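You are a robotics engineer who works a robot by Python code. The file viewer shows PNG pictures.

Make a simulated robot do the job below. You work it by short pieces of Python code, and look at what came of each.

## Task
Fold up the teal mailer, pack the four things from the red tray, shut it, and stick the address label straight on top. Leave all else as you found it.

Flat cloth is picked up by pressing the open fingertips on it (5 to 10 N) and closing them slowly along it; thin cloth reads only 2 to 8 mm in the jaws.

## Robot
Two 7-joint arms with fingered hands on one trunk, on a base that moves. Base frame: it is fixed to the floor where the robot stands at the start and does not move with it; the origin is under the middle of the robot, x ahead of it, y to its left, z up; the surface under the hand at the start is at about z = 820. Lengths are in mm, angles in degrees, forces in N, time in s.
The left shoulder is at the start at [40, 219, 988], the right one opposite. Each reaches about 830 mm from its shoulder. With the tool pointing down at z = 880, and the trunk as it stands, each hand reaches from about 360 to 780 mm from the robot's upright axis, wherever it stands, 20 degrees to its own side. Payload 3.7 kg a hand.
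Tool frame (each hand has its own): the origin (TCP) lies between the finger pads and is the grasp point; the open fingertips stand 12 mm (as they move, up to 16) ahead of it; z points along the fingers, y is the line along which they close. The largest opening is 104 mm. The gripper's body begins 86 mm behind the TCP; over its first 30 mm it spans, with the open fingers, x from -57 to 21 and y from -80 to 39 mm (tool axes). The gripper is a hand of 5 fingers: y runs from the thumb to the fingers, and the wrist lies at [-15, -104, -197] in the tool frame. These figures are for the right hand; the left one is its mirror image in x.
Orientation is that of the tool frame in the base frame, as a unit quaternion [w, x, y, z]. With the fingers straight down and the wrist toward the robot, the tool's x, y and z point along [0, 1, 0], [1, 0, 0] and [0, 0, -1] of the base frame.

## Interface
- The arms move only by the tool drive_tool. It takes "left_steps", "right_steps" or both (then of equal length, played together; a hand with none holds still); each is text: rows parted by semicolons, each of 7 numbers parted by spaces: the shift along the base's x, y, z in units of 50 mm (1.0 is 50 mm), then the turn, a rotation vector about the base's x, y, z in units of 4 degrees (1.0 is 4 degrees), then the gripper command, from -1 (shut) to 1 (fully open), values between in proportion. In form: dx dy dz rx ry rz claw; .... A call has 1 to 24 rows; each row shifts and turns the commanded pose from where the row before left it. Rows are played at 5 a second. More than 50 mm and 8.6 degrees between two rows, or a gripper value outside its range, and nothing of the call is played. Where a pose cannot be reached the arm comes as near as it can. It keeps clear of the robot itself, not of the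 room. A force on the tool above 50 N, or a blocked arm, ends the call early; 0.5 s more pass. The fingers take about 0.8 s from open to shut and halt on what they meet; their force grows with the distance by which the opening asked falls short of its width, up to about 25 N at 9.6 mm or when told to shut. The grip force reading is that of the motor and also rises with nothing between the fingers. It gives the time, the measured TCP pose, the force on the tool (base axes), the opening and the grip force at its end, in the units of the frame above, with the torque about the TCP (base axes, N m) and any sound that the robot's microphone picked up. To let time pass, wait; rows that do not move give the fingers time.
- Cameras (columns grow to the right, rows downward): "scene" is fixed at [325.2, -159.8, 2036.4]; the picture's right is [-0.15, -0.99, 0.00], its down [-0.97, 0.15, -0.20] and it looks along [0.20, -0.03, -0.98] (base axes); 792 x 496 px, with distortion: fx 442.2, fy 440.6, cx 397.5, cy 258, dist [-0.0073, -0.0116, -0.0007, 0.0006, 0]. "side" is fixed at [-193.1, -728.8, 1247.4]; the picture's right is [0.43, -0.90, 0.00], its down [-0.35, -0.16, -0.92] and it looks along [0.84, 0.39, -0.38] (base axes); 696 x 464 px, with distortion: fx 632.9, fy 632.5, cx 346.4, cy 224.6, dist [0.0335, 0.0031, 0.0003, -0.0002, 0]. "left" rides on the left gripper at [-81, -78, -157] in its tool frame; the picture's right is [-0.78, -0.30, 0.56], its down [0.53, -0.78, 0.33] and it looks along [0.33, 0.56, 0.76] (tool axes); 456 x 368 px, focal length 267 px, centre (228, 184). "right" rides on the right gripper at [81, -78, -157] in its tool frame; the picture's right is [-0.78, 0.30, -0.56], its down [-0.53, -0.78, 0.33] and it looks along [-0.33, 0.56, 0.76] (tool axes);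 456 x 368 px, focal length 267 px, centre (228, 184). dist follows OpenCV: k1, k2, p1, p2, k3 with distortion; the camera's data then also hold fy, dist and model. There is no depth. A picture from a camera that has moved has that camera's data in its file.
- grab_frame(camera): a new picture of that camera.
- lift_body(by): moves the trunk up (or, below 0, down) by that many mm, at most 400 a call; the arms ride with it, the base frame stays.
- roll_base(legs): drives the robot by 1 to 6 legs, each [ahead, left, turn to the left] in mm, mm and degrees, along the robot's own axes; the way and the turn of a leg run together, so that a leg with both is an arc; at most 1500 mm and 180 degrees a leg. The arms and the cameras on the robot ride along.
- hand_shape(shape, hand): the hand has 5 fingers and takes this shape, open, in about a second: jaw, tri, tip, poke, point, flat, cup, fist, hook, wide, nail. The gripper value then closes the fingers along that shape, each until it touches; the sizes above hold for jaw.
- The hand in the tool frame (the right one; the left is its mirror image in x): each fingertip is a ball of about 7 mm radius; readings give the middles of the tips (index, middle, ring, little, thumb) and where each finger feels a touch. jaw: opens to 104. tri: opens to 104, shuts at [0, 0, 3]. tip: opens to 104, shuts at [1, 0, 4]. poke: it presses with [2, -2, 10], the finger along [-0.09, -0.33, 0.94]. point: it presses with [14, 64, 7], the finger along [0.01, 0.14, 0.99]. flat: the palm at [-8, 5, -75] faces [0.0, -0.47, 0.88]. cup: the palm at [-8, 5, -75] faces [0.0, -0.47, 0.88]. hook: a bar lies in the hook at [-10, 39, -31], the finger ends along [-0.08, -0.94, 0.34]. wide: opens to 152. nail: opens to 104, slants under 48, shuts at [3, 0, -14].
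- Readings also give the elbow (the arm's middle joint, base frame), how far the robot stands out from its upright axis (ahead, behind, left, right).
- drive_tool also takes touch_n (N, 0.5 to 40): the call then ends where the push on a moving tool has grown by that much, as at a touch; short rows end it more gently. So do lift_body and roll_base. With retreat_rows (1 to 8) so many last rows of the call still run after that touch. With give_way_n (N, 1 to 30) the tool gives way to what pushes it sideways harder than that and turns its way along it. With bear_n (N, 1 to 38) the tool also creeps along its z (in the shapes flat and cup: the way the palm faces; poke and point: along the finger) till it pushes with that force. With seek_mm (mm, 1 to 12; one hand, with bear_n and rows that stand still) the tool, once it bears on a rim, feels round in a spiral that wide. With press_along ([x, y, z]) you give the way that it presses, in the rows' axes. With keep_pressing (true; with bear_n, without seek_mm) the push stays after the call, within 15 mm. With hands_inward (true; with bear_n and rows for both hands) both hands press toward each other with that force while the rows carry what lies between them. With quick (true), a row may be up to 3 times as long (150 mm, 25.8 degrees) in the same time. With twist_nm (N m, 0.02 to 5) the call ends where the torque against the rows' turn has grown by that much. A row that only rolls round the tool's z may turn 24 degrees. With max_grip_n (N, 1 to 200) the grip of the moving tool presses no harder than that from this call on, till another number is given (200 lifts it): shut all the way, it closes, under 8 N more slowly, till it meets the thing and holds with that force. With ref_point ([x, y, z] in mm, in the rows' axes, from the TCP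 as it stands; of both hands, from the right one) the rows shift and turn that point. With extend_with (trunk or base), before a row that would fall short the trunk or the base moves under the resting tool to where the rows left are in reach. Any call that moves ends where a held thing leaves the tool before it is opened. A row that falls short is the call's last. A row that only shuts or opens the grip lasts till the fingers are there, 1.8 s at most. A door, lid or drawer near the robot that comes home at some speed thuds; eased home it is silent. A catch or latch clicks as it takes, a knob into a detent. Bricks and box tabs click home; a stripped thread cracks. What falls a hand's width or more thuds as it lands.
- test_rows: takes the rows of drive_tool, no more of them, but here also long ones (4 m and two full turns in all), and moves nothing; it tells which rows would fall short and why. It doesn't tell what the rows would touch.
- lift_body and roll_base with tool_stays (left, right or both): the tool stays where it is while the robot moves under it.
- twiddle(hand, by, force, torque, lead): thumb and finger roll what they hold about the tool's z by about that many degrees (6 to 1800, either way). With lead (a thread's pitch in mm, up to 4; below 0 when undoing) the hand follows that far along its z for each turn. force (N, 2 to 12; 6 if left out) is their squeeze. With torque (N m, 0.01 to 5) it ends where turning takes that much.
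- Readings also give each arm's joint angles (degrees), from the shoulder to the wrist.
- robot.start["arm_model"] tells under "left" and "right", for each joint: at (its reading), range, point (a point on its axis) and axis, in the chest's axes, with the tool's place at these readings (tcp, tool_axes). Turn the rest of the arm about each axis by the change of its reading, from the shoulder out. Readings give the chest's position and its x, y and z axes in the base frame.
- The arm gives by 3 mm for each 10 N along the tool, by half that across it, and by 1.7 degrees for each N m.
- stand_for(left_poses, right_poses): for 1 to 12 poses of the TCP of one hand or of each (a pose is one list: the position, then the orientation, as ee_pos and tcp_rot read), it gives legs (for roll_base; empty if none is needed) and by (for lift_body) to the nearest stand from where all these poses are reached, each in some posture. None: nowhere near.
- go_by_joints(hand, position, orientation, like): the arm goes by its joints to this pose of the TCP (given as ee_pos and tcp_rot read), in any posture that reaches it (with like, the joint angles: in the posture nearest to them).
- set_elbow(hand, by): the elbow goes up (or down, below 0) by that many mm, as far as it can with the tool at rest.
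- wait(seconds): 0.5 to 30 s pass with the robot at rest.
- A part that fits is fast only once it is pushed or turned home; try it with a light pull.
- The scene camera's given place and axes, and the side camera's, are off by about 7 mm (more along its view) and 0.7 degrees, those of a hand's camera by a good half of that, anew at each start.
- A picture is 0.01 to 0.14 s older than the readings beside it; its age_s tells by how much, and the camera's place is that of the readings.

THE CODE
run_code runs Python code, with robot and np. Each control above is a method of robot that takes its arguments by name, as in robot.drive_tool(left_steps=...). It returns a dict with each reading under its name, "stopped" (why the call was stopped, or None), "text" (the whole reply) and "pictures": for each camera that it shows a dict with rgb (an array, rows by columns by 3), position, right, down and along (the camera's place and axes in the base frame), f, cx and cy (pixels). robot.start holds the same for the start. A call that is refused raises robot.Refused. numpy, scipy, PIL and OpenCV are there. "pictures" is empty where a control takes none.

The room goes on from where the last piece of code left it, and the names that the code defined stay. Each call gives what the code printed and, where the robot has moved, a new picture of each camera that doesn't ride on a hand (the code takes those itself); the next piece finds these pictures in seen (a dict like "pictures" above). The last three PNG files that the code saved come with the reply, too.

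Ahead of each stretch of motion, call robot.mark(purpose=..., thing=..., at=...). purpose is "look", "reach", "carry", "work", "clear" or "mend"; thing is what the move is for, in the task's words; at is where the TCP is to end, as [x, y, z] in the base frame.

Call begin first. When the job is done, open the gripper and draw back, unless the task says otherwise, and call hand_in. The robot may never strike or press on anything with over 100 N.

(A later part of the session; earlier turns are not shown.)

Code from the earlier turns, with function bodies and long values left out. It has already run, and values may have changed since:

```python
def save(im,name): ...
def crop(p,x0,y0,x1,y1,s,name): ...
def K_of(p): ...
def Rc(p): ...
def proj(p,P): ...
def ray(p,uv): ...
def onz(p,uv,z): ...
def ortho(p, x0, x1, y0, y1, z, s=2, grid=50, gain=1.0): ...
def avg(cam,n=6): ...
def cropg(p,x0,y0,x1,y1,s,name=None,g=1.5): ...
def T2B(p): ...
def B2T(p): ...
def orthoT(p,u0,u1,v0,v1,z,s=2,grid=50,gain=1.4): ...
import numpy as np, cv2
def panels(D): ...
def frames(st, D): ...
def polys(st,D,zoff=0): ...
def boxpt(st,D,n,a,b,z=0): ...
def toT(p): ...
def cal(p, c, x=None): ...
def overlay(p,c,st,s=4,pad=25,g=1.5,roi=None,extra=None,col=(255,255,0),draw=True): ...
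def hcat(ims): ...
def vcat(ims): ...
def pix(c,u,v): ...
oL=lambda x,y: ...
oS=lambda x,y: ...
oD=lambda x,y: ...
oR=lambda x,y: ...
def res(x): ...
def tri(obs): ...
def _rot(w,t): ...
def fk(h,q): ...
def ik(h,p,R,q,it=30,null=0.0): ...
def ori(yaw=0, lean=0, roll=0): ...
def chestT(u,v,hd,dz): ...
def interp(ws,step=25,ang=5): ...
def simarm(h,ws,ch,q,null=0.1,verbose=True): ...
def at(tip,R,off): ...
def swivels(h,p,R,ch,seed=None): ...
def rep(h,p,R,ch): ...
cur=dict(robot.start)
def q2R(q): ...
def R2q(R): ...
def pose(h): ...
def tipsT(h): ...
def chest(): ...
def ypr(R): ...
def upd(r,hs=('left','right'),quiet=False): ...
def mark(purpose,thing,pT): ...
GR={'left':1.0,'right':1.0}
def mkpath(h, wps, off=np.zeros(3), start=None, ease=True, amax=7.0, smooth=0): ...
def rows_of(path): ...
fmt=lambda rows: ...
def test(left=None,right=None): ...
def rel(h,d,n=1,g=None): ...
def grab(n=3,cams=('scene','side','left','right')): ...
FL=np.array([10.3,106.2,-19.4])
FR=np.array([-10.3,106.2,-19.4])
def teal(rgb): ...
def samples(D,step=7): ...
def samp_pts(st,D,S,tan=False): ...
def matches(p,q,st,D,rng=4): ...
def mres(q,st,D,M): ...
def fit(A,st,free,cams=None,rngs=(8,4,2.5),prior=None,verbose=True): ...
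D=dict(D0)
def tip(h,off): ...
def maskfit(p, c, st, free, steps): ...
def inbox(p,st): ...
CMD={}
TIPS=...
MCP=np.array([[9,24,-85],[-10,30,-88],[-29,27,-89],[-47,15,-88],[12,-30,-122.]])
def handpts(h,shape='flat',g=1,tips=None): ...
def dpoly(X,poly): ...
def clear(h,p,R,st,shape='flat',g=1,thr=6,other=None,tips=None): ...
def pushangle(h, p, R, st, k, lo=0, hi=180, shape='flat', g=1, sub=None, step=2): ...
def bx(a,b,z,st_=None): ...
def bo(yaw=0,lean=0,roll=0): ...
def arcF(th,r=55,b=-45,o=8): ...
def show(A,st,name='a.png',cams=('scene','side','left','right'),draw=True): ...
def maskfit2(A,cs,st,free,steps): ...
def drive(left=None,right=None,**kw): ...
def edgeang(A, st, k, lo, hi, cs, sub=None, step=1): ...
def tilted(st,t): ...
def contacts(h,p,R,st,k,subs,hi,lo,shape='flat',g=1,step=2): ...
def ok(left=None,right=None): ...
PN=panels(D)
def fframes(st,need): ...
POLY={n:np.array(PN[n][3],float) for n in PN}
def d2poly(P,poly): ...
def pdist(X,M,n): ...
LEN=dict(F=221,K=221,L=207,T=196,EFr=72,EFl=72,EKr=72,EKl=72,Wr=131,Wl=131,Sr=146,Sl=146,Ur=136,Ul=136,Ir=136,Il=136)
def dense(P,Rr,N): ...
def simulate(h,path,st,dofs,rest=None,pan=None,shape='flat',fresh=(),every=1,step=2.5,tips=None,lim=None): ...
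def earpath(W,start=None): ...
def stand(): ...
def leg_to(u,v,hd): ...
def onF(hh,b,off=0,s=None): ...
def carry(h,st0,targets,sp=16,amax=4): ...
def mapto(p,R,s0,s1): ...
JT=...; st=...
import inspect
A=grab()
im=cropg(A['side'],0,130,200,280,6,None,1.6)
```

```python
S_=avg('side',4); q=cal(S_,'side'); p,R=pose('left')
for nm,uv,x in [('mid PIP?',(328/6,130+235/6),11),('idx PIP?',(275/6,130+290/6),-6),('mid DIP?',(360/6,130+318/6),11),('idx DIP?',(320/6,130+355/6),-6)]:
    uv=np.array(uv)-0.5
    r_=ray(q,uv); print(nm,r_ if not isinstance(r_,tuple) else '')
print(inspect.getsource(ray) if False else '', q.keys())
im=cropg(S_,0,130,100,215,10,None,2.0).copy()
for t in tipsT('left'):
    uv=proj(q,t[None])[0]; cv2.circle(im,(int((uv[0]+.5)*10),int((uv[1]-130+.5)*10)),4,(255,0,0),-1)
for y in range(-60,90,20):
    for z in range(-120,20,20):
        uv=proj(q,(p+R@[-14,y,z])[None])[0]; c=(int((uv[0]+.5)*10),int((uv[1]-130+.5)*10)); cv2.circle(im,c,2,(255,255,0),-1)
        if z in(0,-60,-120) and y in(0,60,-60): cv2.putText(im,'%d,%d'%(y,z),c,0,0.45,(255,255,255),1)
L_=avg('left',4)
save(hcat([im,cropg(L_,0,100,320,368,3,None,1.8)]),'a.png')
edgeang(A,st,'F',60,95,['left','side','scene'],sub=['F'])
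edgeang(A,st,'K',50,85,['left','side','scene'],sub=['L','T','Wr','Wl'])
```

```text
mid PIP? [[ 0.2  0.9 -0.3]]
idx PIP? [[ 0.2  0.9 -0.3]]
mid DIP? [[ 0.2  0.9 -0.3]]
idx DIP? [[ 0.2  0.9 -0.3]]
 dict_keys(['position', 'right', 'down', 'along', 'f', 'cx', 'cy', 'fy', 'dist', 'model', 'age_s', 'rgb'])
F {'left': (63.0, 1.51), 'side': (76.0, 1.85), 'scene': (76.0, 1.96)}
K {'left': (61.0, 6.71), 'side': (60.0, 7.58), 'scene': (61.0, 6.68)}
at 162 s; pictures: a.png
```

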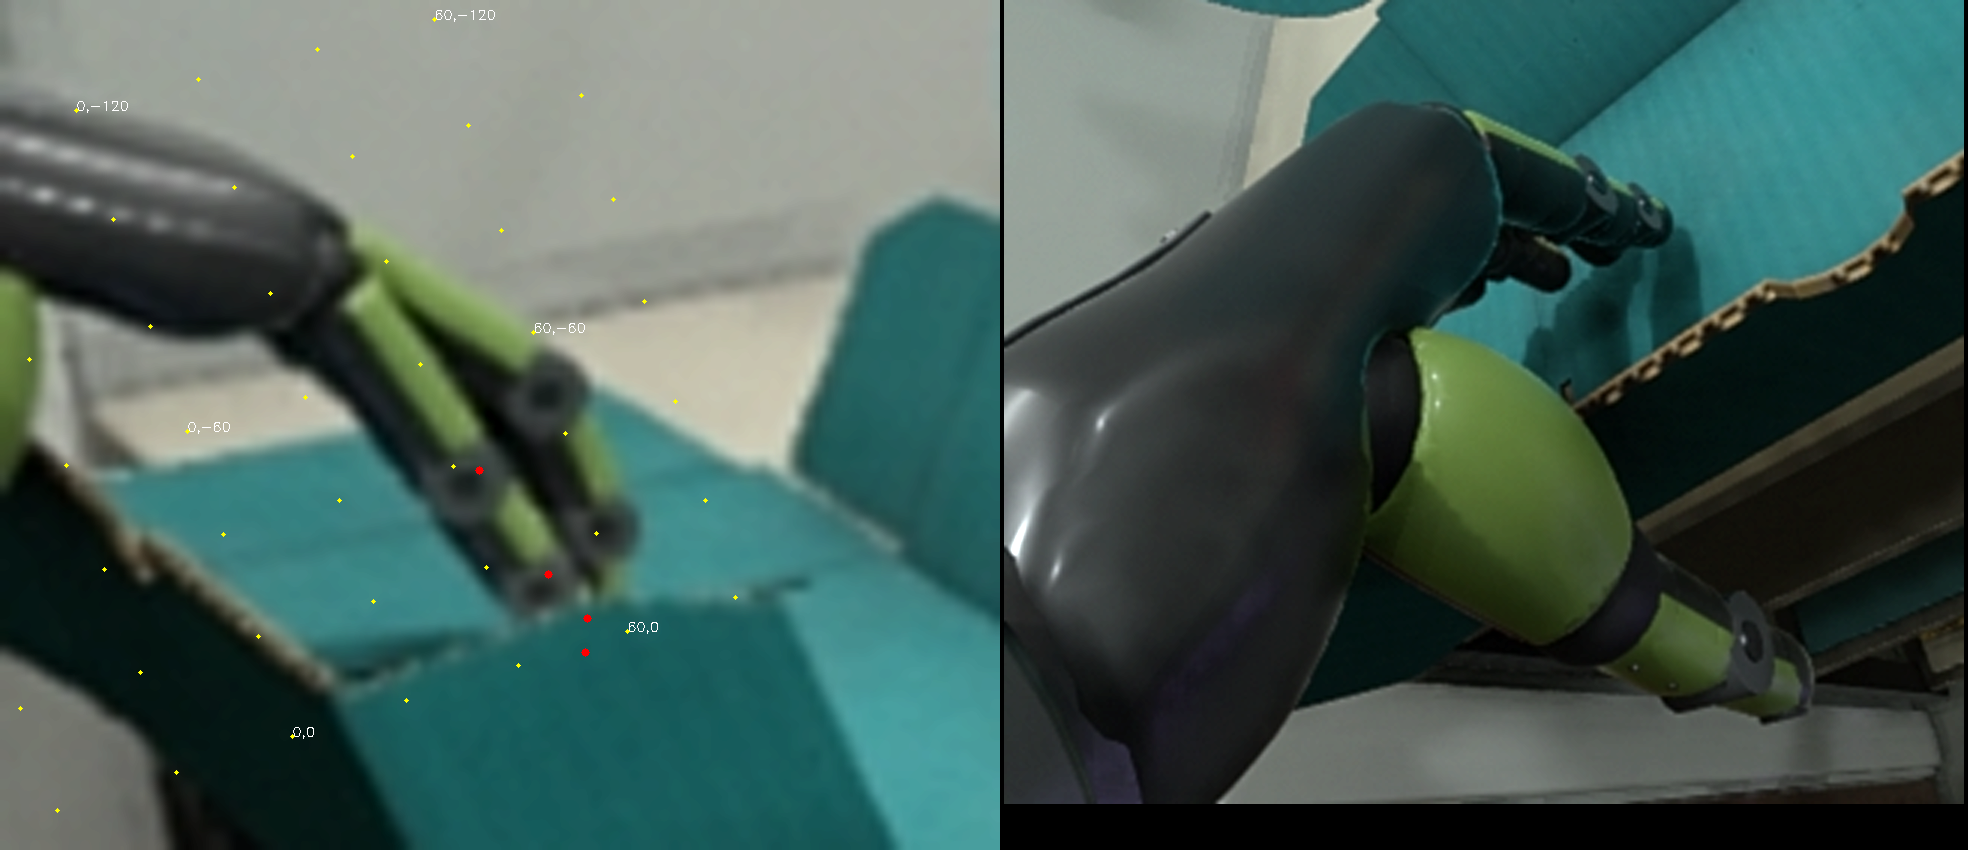

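```python
cpos=np.array([-81,-78,-157.]); cR=np.array([[-0.78,-0.30,0.56],[0.53,-0.78,0.33],[0.33,0.56,0.76]])
def tray_(x,y):
    u=(x-1004)/3; v=100+y/3; d=np.array([(u-228)/267,(v-184)/267,1])@cR; return d/np.linalg.norm(d)
for a,b,x0 in [((1470,340),(1375,530),-11),((1560,400),(1430,585),-9),((1610,470),(1500,630),-7),((1635,520),(1555,650),-5),((1690,585),(1640,680),-3),((1760,610),(1715,705),-1),((1810,660),(1775,718),0)]:
    d1,d2=tray_(*a),tray_(*b); d=(d1+d2)/np.linalg.norm(d1+d2); t=(x0-cpos[0])/d[0]
    print((cpos+t*d).round(0),round(t*np.sin(np.arccos(d1@d2)/2),1))
for nm,a,x0 in [('iPIP',(1592,185),-15),('iDIP',(1645,208),-14)]:
    d=tray_(*a); print(nm,(cpos+(x0-cpos[0])/d[0]*d).round(0))
p,R=pose('left')
for F in (70,76,80,85,90):
    s=dict(st,F=F); X=boxpt(s,D,'F',-148,inbox(p,st)[0][1],-2); print(F,(R.T@(X-p)).round(0))
print(inbox(tipsT('left'),st))
# F from the left camera: top edge line
ims=[overlay(L_,'left',dict(st,F=F),1.6,roi=(200,100,456,300)) for F in (76,79,82)]
save(hcat(ims),'a.png')
```

```text
[-11. -30. -93.] 12.4
[ -9. -35. -79.] 14.1
[ -7. -41. -67.] 12.7
[ -5. -46. -58.] 10.5
[ -3. -52. -40.] 8.0
[ -1. -57. -17.] 8.8
[  0. -63.   2.] 6.2
iPIP [-15.  37. -41.]
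iDIP [-14.  43. -18.]
70 [ -0. -32. -63.]
76 [  0. -24. -64.]
80 [  0. -19. -65.]
85 [  0. -12. -65.]
90 [  0.  -6. -65.]
[[  -5.7   53.4   13.6]
 [   0.5   70.6   14.5]
 [  -0.5   86.8   19.4]
 [  -5.   102.1   37.4]
 [-117.7   60.4    5.3]]
at 162 s; pictures: a.png
```

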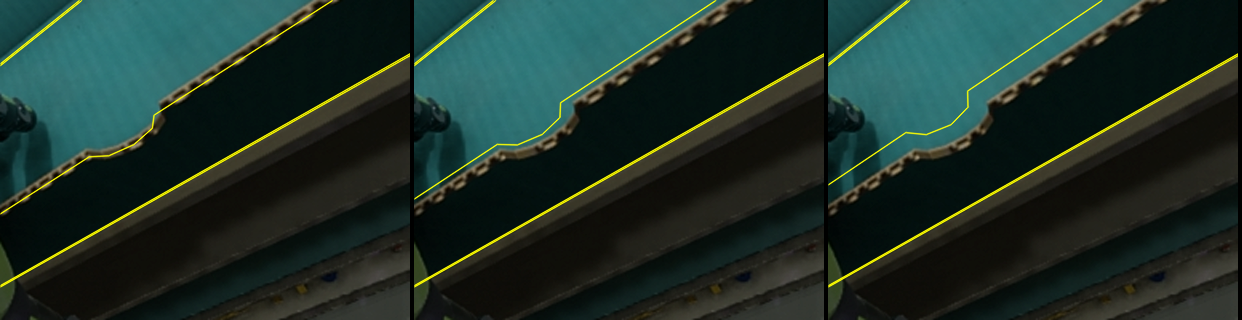

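```python
st['F']=76
p,R=pose('left'); ea=np.array([np.cos(np.radians(st['yaw'])),np.sin(np.radians(st['yaw'])),0]); eb=np.array([-ea[1],ea[0],0])
path=[(p,R,1.0)]*9+[(p+ea*14*f,R,1-0.54*f) for f in (0.25,0.5,0.75,1)]
mark('work','teal mailer: hold the base down and the front wall upright',p+ea*14-[0,0,7])
r=drive(left=path,hold=3,bear_n=20,press_along=[0,0,-1],keep_pressing=True)
print(r['text'][-900:])
print(inbox(tipsT('left'),st))
A=grab()
st2=fit(A,dict(st,F=88),['u','v','yaw','F','K','EFr','EKr'],cams=['scene','side','left'])
show(A,st2,'a.png',cams=('scene','side','left'))
```

```text
t=165.8  {'left_mean force': [-5.52, 4.15, 19.39], 'left_still pressing with': 20, 'left_touch': [[-8.8, 49.2, 11.2], [8.2, 46.2, 11.4], None, None, [-1.5, -29.3, -2.9]], 'right_mean force': [0.23, 0.06, -0.13], "left joints allow a turn about the tool's z of": [180.0, -140.0]}
  l p [400.8 480.4 825.8] ypr [ 0.8 10.1  0.1] F [-3.6  1.  18. ] w 77.2 g 12.3 elb [  31.  668. 1042.] q [75, 56, -88, 107, 40, -51, 59]
int angles: [75.0, 55.9, -88.0, 106.6, 39.8, -51.3, 58.6]
left_elbow: [306.3, 593.9, 1041.5]
right_ee_pos: [276.5, 31.4, 745.3]
right_tcp_rot: [0.065, 0.633, 0.767, 0.081]
right_contact_force: [0.1, -0.2, 0.6]
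right_mean force: [0.23, 0.06, -0.13]
right_torque: [-0.03, 0.02, -0.01]
right_gripper_width: 0.3
right_grasp_force: 0.0
right_shape: flat
right_fingertips: [[13.0, 95.6, -24.4], [-10.6, 100.5, -13.0], [-31.5, 97.6, -23.3], [-54.7, 75.9, -35.7], [40.2, 56.1, -46.9]]
right_joint angles: [51.2, 50.2, -96.4, 137.9, -0.8, -68.2, 76.9]
right_elbow: [59.2, -290.9, 954.8]
left joints allow a turn about the tool's z of: [180.0, -140.0]
trunk travel left (down, up): [-330.0, 142.0]
robot x, y, heading: [-28.5, 197.5, -14.5]
stands out: [624.0, 386.0, 538.0, 516.0]
chest position: [-31.3, 199.5, 1093.4]
chest axes: [[0.9671, -0.2544, 0.0018], [0.2544, 0.9671, 0.0001], [-0.0018, 0.0004, 1.0]]
[[  3.2  54.3   7.1]
 [  4.2  72.6   8.6]
 [ -0.8  87.9  11.1]
 [ -0.8 102.1  24.8]
 [-73.8  59.   -7.3]]
u=444.8(0.3) v=420.8(0.4) yaw=0.8(0.1) F=89.7(1.1) K=61.0(0.1) EFr=85.0(10.0) EKr=77.7(10.7) {'scene': (203, 0.29), 'side': (166, 0.53), 'left': (31, 1.21)}
at 166 s; pictures: scene, side, a.png
```

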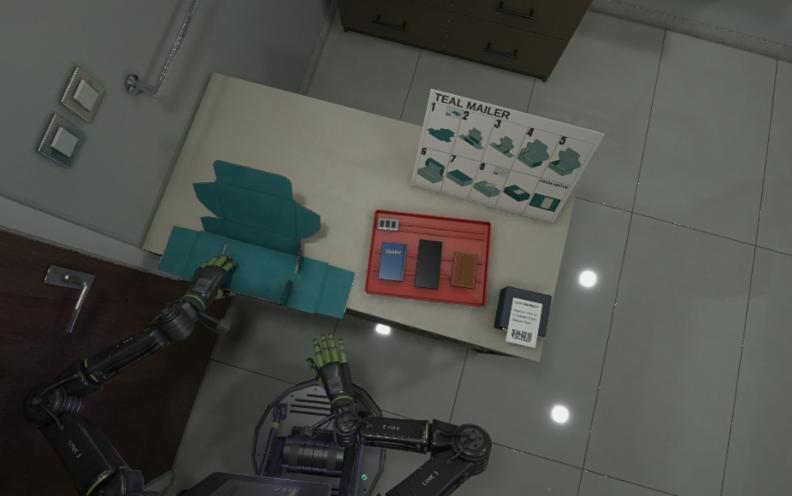

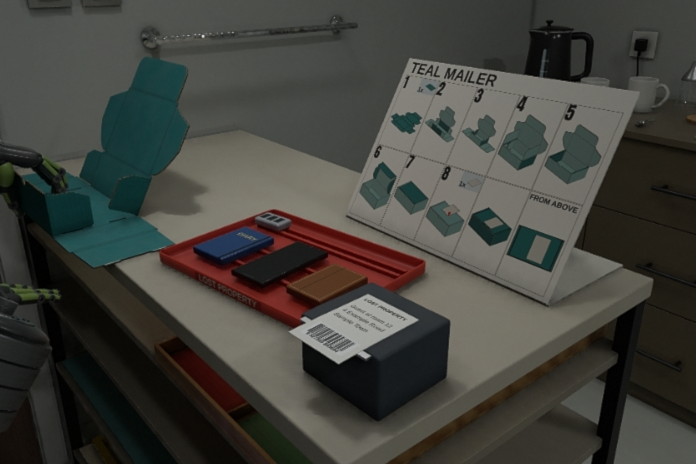

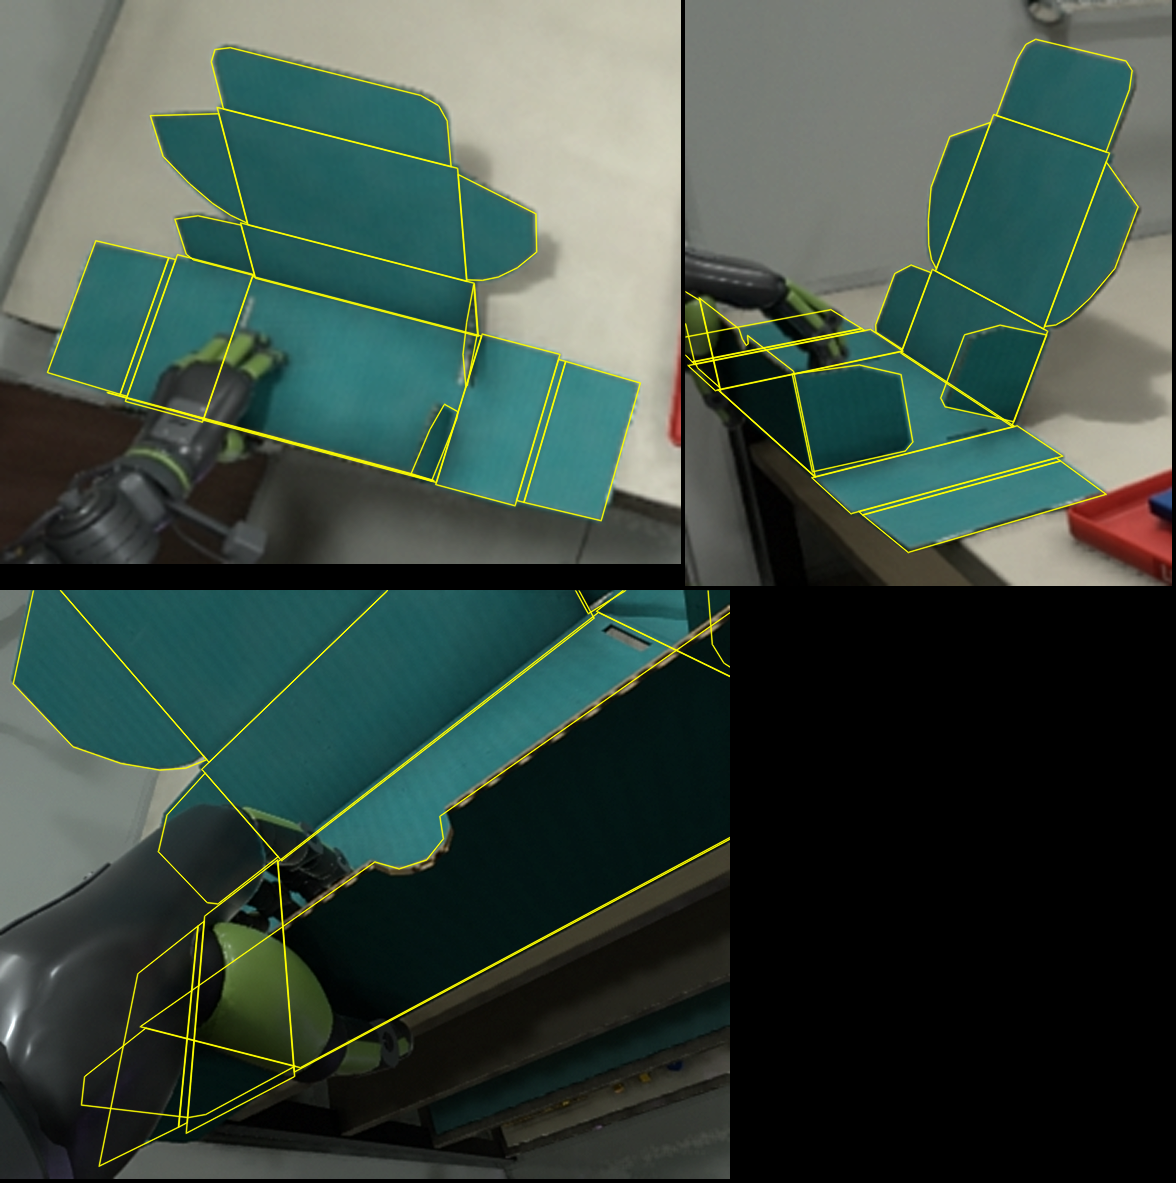

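```python
st.update(u=st2['u'],v=st2['v'],yaw=st2['yaw'],F=90,K=61,EKr=76,EFr=88)
def wp(a,b,h,yaw,lean,sp,roll=0): return (bx(a,b,h),bo(yaw,lean,roll),sp)
W=[wp(-60,-228,-34,35,12,25),wp(-58,-228,-8,35,12,13),wp(-56,-228,30,38,12,13),wp(-45,-210,68,48,14,16),wp(-28,-186,98,62,17,16),wp(-14,-156,120,76,20,16),wp(-8,-125,132,85,22,14)]
path=mkpath('right',W,FR,start=CMD['right'],smooth=1.0)
print(len(path),ok(right=path))
oth=(*pose('left'),'jaw',0.46)
s3,rest=simulate('right',path,dict(st,Sr=0),['Sr','Ur','Ir','EKr','EFr'],fresh=('Sr','Ur','Ir'),every=2)
for p_,R_,g_ in path[::2]:
    c=clear('right',p_,R_,dict(st),'flat',1,12,other=oth); print(inbox(p_+R_@FR,st)[0].round(0),{k:v for k,v in c.items() if k not in('Sr','Ur','Ir')})
ch=chest()
for a,b,h,yaw,lean in[(-10,-150,100,90,45),(-10,-90,75,90,20),(-10,-110,38,90,0),(-10,-110,38,80,0)]:
    rep('right',bx(a,b,h),bo(yaw,lean),ch)
```

```text
20 True
1 {'Sr': 0, 'Ur': 0, 'Ir': 0, 'EKr': 76, 'EFr': 88} []
3 {'Sr': 0, 'Ur': 0, 'Ir': 0, 'EKr': 76, 'EFr': 88} []
5 {'Sr': 4, 'Ur': 2, 'Ir': 2, 'EKr': 76, 'EFr': 88} ['Ir-ring2:0.3N']
7 {'Sr': 0, 'Ur': 0, 'Ir': 0, 'EKr': 76, 'EFr': 88} []
9 {'Sr': 0, 'Ur': 0, 'Ir': 0, 'EKr': 76, 'EFr': 88} []
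11 {'Sr': 0, 'Ur': 0, 'Ir': 0, 'EKr': 76, 'EFr': 88} []
13 {'Sr': 0, 'Ur': 0, 'Ir': 0, 'EKr': 76, 'EFr': 88} []
15 {'Sr': 0, 'Ur': 0, 'Ir': 0, 'EKr': 76, 'EFr': 88} []
17 {'Sr': 0, 'Ur': 0, 'Ir': 0, 'EKr': 76, 'EFr': 88} []
19 {'Sr': 0, 'Ur': 0, 'Ir': 0, 'EKr': 76, 'EFr': 88} []
[-122. -224.  -36.] {}
[ -85. -227.  -35.] {}
[ -59. -228.  -22.] {}
[ -57. -228.    4.] {}
[ -55. -226.   30.] {}
[ -48. -215.   57.] {}
[ -38. -200.   81.] {}
[ -25. -180.  102.] {}
[ -15. -156.  119.] {}
[  -9. -131.  130.] {}
   right [437. 271. 922.] best q [ 51.  22. -38.  74. 113. -58. -65.] m 45 elb [ 221. -106.  919.] | lowest elb [189.   6. 874.]
   right [436. 331. 897.] best q [ 80.  19. -82.  67. 120. -47. -50.] m 42 elb [ 277.  -69. 1046.] | lowest elb [209.  64. 919.]
   right [436. 311. 860.] best q [ 85.  12. -88.  60. 108. -58. -39.] m 35 elb [ 281.  -31. 1067.] | lowest elb [210.  90. 940.]
   right [436. 311. 860.] best q [ 87.  14. -92.  67. 102. -52. -23.] m 37 elb [ 282.  -45. 1076.] | lowest elb [205.  80. 924.]
at 166 s; pictures: scene, side
```

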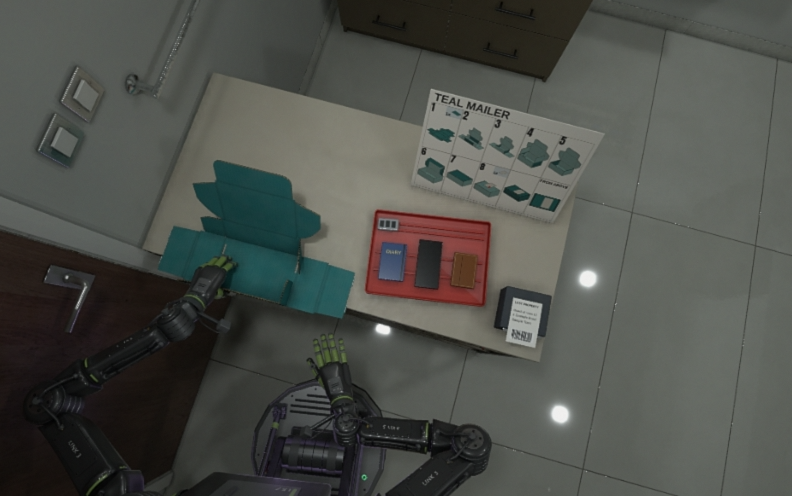

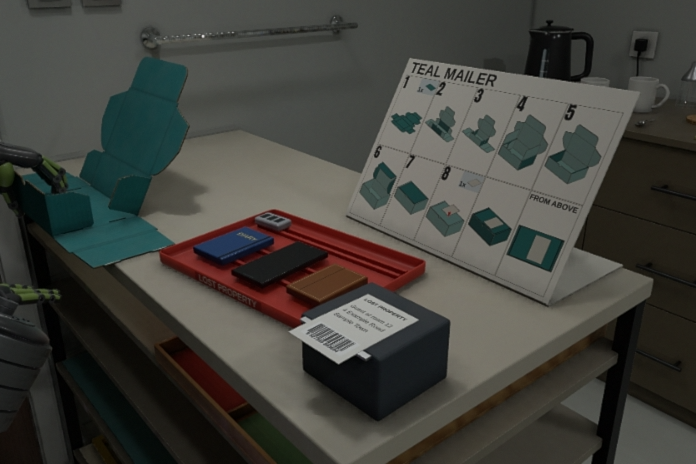

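```python
s3,rest=simulate('right',path[:10],dict(st,Sr=0),['Sr','Ur','Ir'],fresh=('Sr','Ur','Ir'),every=1,step=1.0)
for p_,R_,g_ in path[4:8]:
    print(inbox(p_+np.array(TIPS['flat'])@R_.T,st).round(0).tolist())
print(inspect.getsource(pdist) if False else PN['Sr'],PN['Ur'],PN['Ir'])
M=fframes(dict(st,Sr=10),['Ir']); print(inbox((M['Ir']@np.array([0,-269,-1,1]))[:3],st))
```

```text
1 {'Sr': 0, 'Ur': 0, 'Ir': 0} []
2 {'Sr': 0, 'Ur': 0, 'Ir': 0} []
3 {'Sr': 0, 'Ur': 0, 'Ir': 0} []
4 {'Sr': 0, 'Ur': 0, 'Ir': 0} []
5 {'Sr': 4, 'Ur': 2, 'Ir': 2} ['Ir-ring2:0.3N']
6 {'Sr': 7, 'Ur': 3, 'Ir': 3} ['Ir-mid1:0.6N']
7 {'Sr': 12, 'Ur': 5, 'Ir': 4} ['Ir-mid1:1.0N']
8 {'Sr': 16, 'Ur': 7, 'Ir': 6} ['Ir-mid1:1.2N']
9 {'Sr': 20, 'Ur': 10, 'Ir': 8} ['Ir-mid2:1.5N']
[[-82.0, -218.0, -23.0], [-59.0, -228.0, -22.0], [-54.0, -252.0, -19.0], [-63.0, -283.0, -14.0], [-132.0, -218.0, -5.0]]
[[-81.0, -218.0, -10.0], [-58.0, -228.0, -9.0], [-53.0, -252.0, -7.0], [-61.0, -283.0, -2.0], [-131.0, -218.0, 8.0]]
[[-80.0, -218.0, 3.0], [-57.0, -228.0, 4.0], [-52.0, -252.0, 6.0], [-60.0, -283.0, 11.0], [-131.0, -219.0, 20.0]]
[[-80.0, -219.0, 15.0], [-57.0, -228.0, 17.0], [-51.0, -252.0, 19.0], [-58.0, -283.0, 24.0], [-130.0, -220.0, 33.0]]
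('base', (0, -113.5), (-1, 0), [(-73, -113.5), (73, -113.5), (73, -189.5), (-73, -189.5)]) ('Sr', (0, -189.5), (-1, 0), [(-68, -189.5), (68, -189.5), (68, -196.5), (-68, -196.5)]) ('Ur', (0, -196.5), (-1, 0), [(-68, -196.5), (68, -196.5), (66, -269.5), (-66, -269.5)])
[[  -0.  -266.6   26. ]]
at 166 s; pictures: none, as the robot has not moved
```

```python
W=[wp(-56,-208,-32,35,12,25),wp(-53,-208,-6,35,12,13),wp(-50,-208,18,37,12,13),wp(-36,-200,50,46,13,15),wp(-24,-181,86,60,16,16),wp(-14,-154,114,75,19,16),wp(-8,-125,128,85,22,14)]
path=mkpath('right',W,FR,start=CMD['right'],smooth=0.8)
print(len(path),ok(right=path))
s3,rest=simulate('right',path,dict(st,Sr=0),['Sr','Ur','Ir','EKr','EFr'],fresh=('Sr','Ur','Ir'),every=1,step=1.0)
for p_,R_,g_ in path:
    c=clear('right',p_,R_,dict(st),'flat',1,16,other=oth); print(inbox(p_+R_@FR,st)[0].round(0),{k:v for k,v in c.items() if k not in('Sr','Ur','Ir')})
```

```text
19 True
1 {'Sr': 0, 'Ur': 0, 'Ir': 0, 'EKr': 76, 'EFr': 88} []
2 {'Sr': 0, 'Ur': 0, 'Ir': 0, 'EKr': 76, 'EFr': 88} []
3 {'Sr': 0, 'Ur': 0, 'Ir': 0, 'EKr': 76, 'EFr': 88} []
4 {'Sr': 1, 'Ur': 0, 'Ir': 0, 'EKr': 76, 'EFr': 88} []
5 {'Sr': 5, 'Ur': 2, 'Ir': 2, 'EKr': 76, 'EFr': 88} ['Ir-ring2:0.4N']
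6 {'Sr': 11, 'Ur': 3, 'Ir': 3, 'EKr': 76, 'EFr': 88} ['Ir-mid2:1.0N']
7 {'Sr': 16, 'Ur': 5, 'Ir': 4, 'EKr': 76, 'EFr': 88} ['Ir-mid2:1.4N']
8 {'Sr': 21, 'Ur': 7, 'Ir': 6, 'EKr': 76, 'EFr': 88} ['Ir-mid2:1.7N']
9 {'Sr': 30, 'Ur': 4, 'Ir': 3, 'EKr': 76, 'EFr': 88} ['Ir-idx0:2.0N']
10 {'Sr': 37, 'Ur': 4, 'Ir': 3, 'EKr': 76, 'EFr': 88} ['Ir-idx0:2.0N']
11 {'Sr': 44, 'Ur': 5, 'Ir': 3, 'EKr': 76, 'EFr': 88} ['Ir-idx0:1.9N']
12 {'Sr': 51, 'Ur': 4, 'Ir': 3, 'EKr': 76, 'EFr': 88} ['Ir-mid0:1.1N']
13 {'Sr': 58, 'Ur': 4, 'Ir': 4, 'EKr': 76, 'EFr': 88} ['Ir-mid0:1.1N']
14 {'Sr': 64, 'Ur': 5, 'Ir': 4, 'EKr': 76, 'EFr': 88} ['Ir-mid0:1.2N']
15 {'Sr': 70, 'Ur': 5, 'Ir': 5, 'EKr': 76, 'EFr': 88} ['Ir-mid0:1.1N']
16 {'Sr': 76, 'Ur': 6, 'Ir': 5, 'EKr': 76, 'EFr': 88} ['Ir-mid0:1.1N']
17 {'Sr': 81, 'Ur': 6, 'Ir': 5, 'EKr': 76, 'EFr': 88} ['Ir-mid0:1.0N']
18 {'Sr': 84, 'Ur': 6, 'Ir': 5, 'EKr': 76, 'EFr': 88} ['Ir-mid0:1.0N']
[-122. -224.  -36.] {}
[-110. -222.  -35.] {}
[ -87. -216.  -34.] {}
[ -66. -211.  -31.] {}
[ -56. -208.  -23.] {'table': 'ring0:14'}
[ -54. -208.  -11.] {'table': 'ring0:12'}
[ -52. -208.    2.] {'table': 'ring0:11'}
[ -50. -208.   14.] {}
[ -46. -206.   27.] {}
[ -40. -202.   40.] {}
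[ -35. -198.   53.] {}
[ -31. -191.   66.] {}
[ -26. -184.   79.] {}
[ -22. -176.   91.] {}
[ -18. -165.  102.] {}
[ -15. -155.  112.] {}
[ -12. -143.  119.] {}
[  -9. -131.  125.] {}
[  -8. -125.  128.] {}
at 166 s; pictures: scene, side
```

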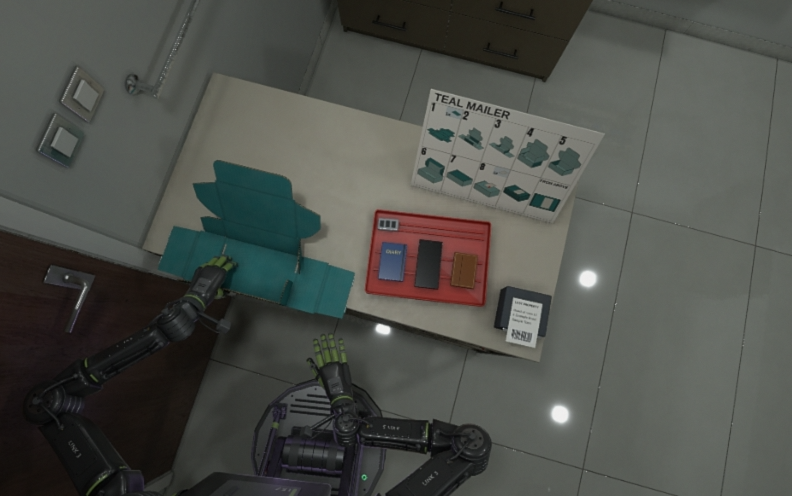

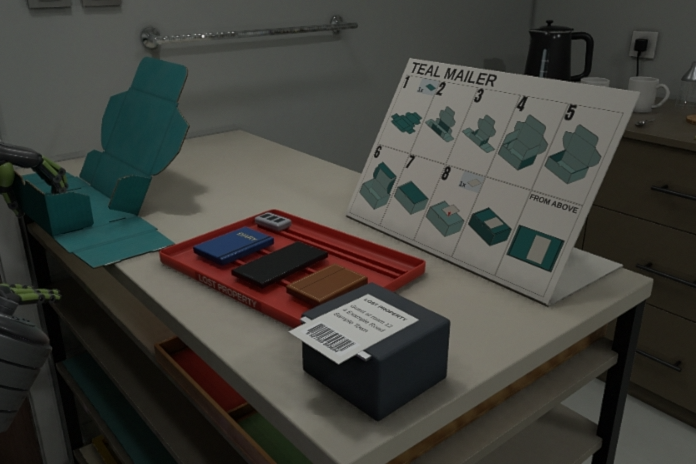

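```python
W[-1]=wp(-8,-120,128,85,22,14)
path=mkpath('right',W,FR,start=CMD['right'],smooth=0.8)
mark('work','teal mailer: raise the right side wall',path[-1][0])
r=drive(right=path,hold=2)
print(r.get('right_touch'),r.get('left_still pressing with'),B2T(r['left_contact_force']))
print(inbox(tipsT('right'),st))
A=grab()
st2=fit(A,dict(st,Sr=87,Ur=6,Ir=5,EKr=90,EFr=90),['u','v','yaw','K','Sr','Ur','Ir'])
show(A,st2,'a.png')
```

```text
t=171.1  {'left_mean force': [1.7, 0.25, 20.62], 'left_still pressing with': 20, 'left_touch': [[-11.0, 46.6, 11.1], [8.8, 43.3, 9.9], None, None, [-9.3, -20.0, -73.5]], 'right_mean force': [-0.08, -0.78, 0.1], 'right_touch': [None, [-6.1, 116.5, -21.4], None, None, None], "right joints allow a turn about the tool's z of": [20.0, -130.0]}
  r p [422.8 209.9 893.2] ypr [85.8 22.1  0.2] F [-0.  -0.4  0.6] w 96.1 g 0.1 elb [ 244. -192. 1050.] q [80, 42, -86, 88, 125, -40, -51]
[None, [-6.1, 116.5, -21.4], None, None, None] 20 [ 1.6  1.3 20.6]
[[ -30.8 -130.4  129.8]
 [  -5.5 -120.4  132.4]
 [  15.7 -131.8  129.7]
 [  34.8 -158.6  132.6]
 [ -61.7 -173.   135.9]]
u=445.1(0.4) v=419.0(0.4) yaw=1.7(0.1) K=60.5(0.1) Sr=85.2(2.1) Ur=13.4(14.5) Ir=10.7(14.6) {'scene': (183, 0.29), 'side': (125, 0.51), 'left': (26, 0.62), 'right': (86, 1.79)}
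at 171 s; pictures: scene, side, a.png
```

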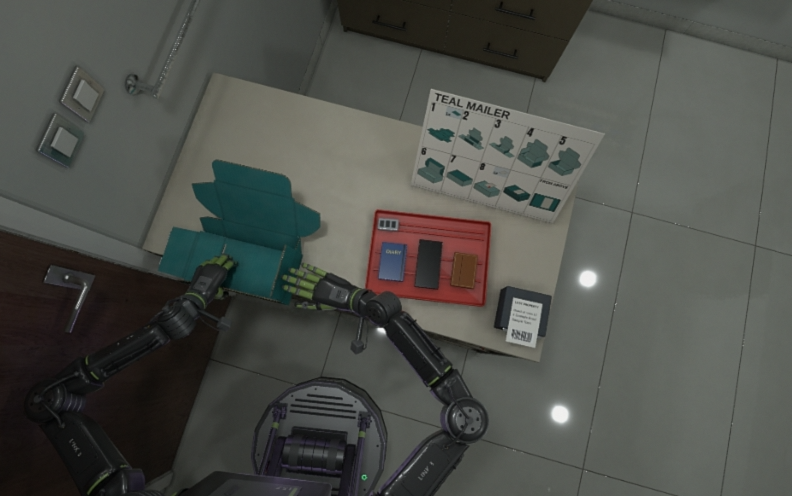

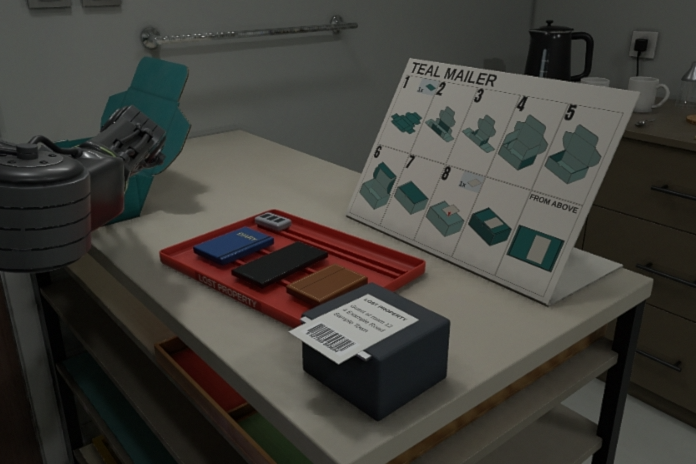

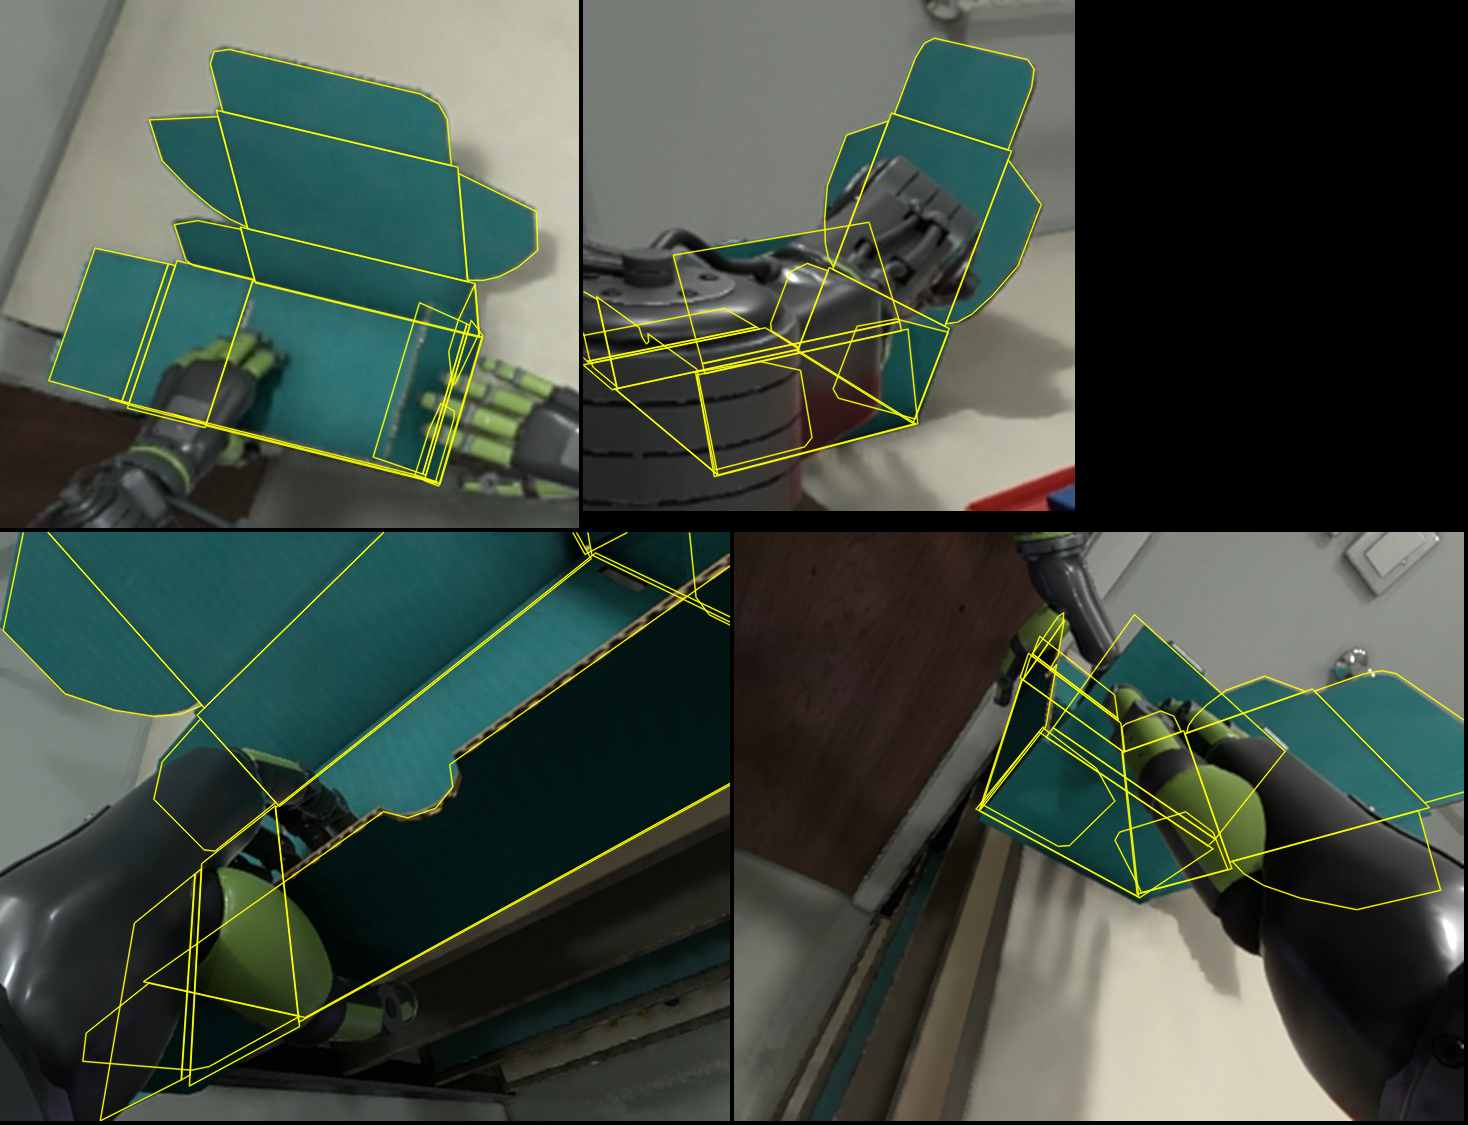

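```python
st.update(u=st2['u'],v=st2['v'],yaw=st2['yaw'],Sr=85,Ur=8,Ir=7,EKr=88,EFr=89)
save(hcat([cropg(avg('left',3),320,0,456,130,5,None,2.2),cropg(avg('scene',3),255,225,335,315,8,None,1.8),cropg(avg('right',3),130,40,300,240,3,None,1.8)]),'a.png')
_handpts=handpts
BUL=[(4,3),(17.5,13),(11,8),(3,2),(-5,-4)]
TB0=np.array([12,-22,-118.])
def handpts(h,shape='flat',g=1,tips=None):
    if shape=='flat' and tips is None: return _handpts(h,shape,g,tips)
    m=np.array([-1,1,1.]) if h=='left' else np.ones(3)
    if tips is not None: T=np.array(tips,float)*m
    else:
        T=np.array(TIPS[shape+'0'])+(np.array(TIPS[shape])-np.array(TIPS[shape+'0']))*(g+1)/2
    P=[];Rr=[];N=[]
    for i,nm in enumerate(['idx','mid','ring','lit','thumb']):
        m0=MCP[i] if i<4 else TB0; c=T[i]-m0; n=np.array([0,c[2],-c[1]]); n/=np.linalg.norm(n)
        for k,f in enumerate(np.linspace(0,1,9)):
            P.append(T[i]-c*f+n*np.interp(f,[0,.22,.48,1],[0,BUL[i][1],BUL[i][0],0]))
            Rr.append(np.interp(f,[0,.22,.48,1],[6.5,7.5,8.5,10]) if i<4 else np.interp(f,[0,.16,.35,.5,.68,1],[6.5,8.5,8,11,14.5,15])); N.append(nm+'%d'%k)
    P0,R0_,N0=_handpts('right','flat')
    return np.vstack([P,P0[45:]])*m,np.r_[Rr,R0_[45:]],N+N0[45:]
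def gw(w): return (w-15)/52-1
def jpath(h,wps,start=None,amax=7.0,smooth=0.8,ease=True,fx=-11):
    # waypoints for the middle fingertip of the jaw: (pt,R,speed,g)
    sx=-1 if h=='left' else 1
    off=lambda g: np.array([fx*sx,7+26*(g+1),4+4*(1-g*g)])
    p,R=pose(h) if start is None else start
    g0=GR[h]; pa=mkpath(h,wps,np.zeros(3),start=(p+R@off(g0),R),amax=amax,smooth=smooth,ease=ease)
    return [(q-Rn@off(g),Rn,g) for q,Rn,g in pa]
def jw(x,h,lean,w,sp,a=2,yaw=90): return (bx(a,-113.5+x,h),bo(yaw,lean),sp,gw(w))
GRs=GR['right']; GR['right']=1
W=[jw(-24,116,34,110,14,a=-2,yaw=88),jw(-3,132,41,100,12),jw(17,131,41,95,12),jw(34,123,38,90,12),jw(49,105,30,86,12),jw(54,87,22,80,12),jw(52,68,15,66,10),jw(42,54,8,53,10),jw(28,42,3,37,8),jw(15,36,0,23,8)]
path=jpath('right',W,start=CMD['right']); GR['right']=GRs
print(len(path),ok(right=path))
s3,rest=simulate('right',path,dict(st,Sr=70,Ur=3,Ir=3),['Sr','Ur','Ir'],rest={'Sr':25,'Ur':0,'Ir':0},shape='jaw',fresh=('Ur','Ir'),every=1,step=1.0,lim={'Sr':(-2,91.5),'Ur':(-2,100)})
oth=(*pose('left'),'jaw',0.46)
for p_,R_,g_ in path[::2]:
    c=clear('right',p_,R_,dict(st,K=90),'jaw',g_,16,other=oth); print(inbox(p_,st)[0].round(0),round(g_,2),{k:v for k,v in c.items() if k not in('Sr','Ur','Ir')})
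```

```text
22 True
1 {'Sr': 73, 'Ur': 3, 'Ir': 2} ['Ir-idx0:1.0N']
2 {'Sr': 76, 'Ur': 4, 'Ir': 3} ['Ir-idx0:1.0N']
3 {'Sr': 79, 'Ur': 5, 'Ir': 4} ['Ir-idx0:1.0N']
4 {'Sr': 82, 'Ur': 6, 'Ir': 5} ['Ir-mid0:1.0N']
5 {'Sr': 85, 'Ur': 6, 'Ir': 6} ['Ir-mid0:1.0N']
6 {'Sr': 89, 'Ur': 7, 'Ir': 6} ['Ir-mid0:1.0N']
7 {'Sr': 92, 'Ur': 9, 'Ir': 8} ['Ir-mid0:1.4N']
8 {'Sr': 92, 'Ur': 15, 'Ir': 13} ['Ir-mid0:2.3N']
9 {'Sr': 93, 'Ur': 21, 'Ir': 18} ['Ir-mid0:3.2N']
10 {'Sr': 92, 'Ur': 33, 'Ir': 18} ['Ir-mid0:3.2N']
11 {'Sr': 92, 'Ur': 46, 'Ir': 17} ['Ir-mid0:3.3N']
12 {'Sr': 92, 'Ur': 63, 'Ir': 12} ['Ir-mid0:2.4N']
13 {'Sr': 92, 'Ur': 75, 'Ir': 12} ['Ir-mid0:2.4N']
14 {'Sr': 82, 'Ur': 92, 'Ir': 12} ['Sr-thumb0:0.4N', 'Ir-mid0:2.0N']
15 {'Sr': 84, 'Ur': 100, 'Ir': 12} ['Sr-thumb0:1.0N', 'Ir-mid0:2.2N']
16 {'Sr': 85, 'Ur': 100, 'Ir': 22} ['Sr-thumb0:1.4N', 'Ir-mid0:4.1N']
17 {'Sr': 86, 'Ur': 100, 'Ir': 33} ['Sr-thumb0:2.8N', 'Ir-mid0:4.4N']
18 {'Sr': 86, 'Ur': 100, 'Ir': 45} ['Sr-thumb0:4.2N', 'Ir-mid0:4.6N']
19 {'Sr': 87, 'Ur': 100, 'Ir': 58} ['Sr-thumb0:4.6N', 'Ir-mid0:3.1N']
20 {'Sr': 87, 'Ur': 100, 'Ir': 70} ['Sr-thumb0:5.5N', 'Ir-mid0:3.3N']
21 {'Sr': 87, 'Ur': 100, 'Ir': 76} ['Sr-thumb0:5.8N', 'Ir-mid0:3.2N']
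[ -30. -208.   70.] 1 {}
[ -21. -194.   82.] 0.9 {}
[ -12. -174.   96.] 0.74 {}
[  -9. -150.  104.] 0.6 {}
[  -9. -127.  103.] 0.48 {}
[  -9. -110.   94.] 0.39 {}
[  -9. -101.   82.] 0.28 {}
[ -9. -96.  70.] 0.03 {'EFr': 'thumb0:10', 'EKr': 'thumb0:13'}
[ -9. -98.  60.] -0.24 {'EFr': 'thumb0:6', 'EKr': 'thumb0:10'}
[  -9. -102.   51.] -0.5 {'EFr': 'thumb0:4', 'EKr': 'thumb0:9'}
[  -9. -108.   43.] -0.77 {'EFr': 'thumb0:3', 'EKr': 'thumb0:8'}
at 171 s; pictures: scene, side, a.png
```

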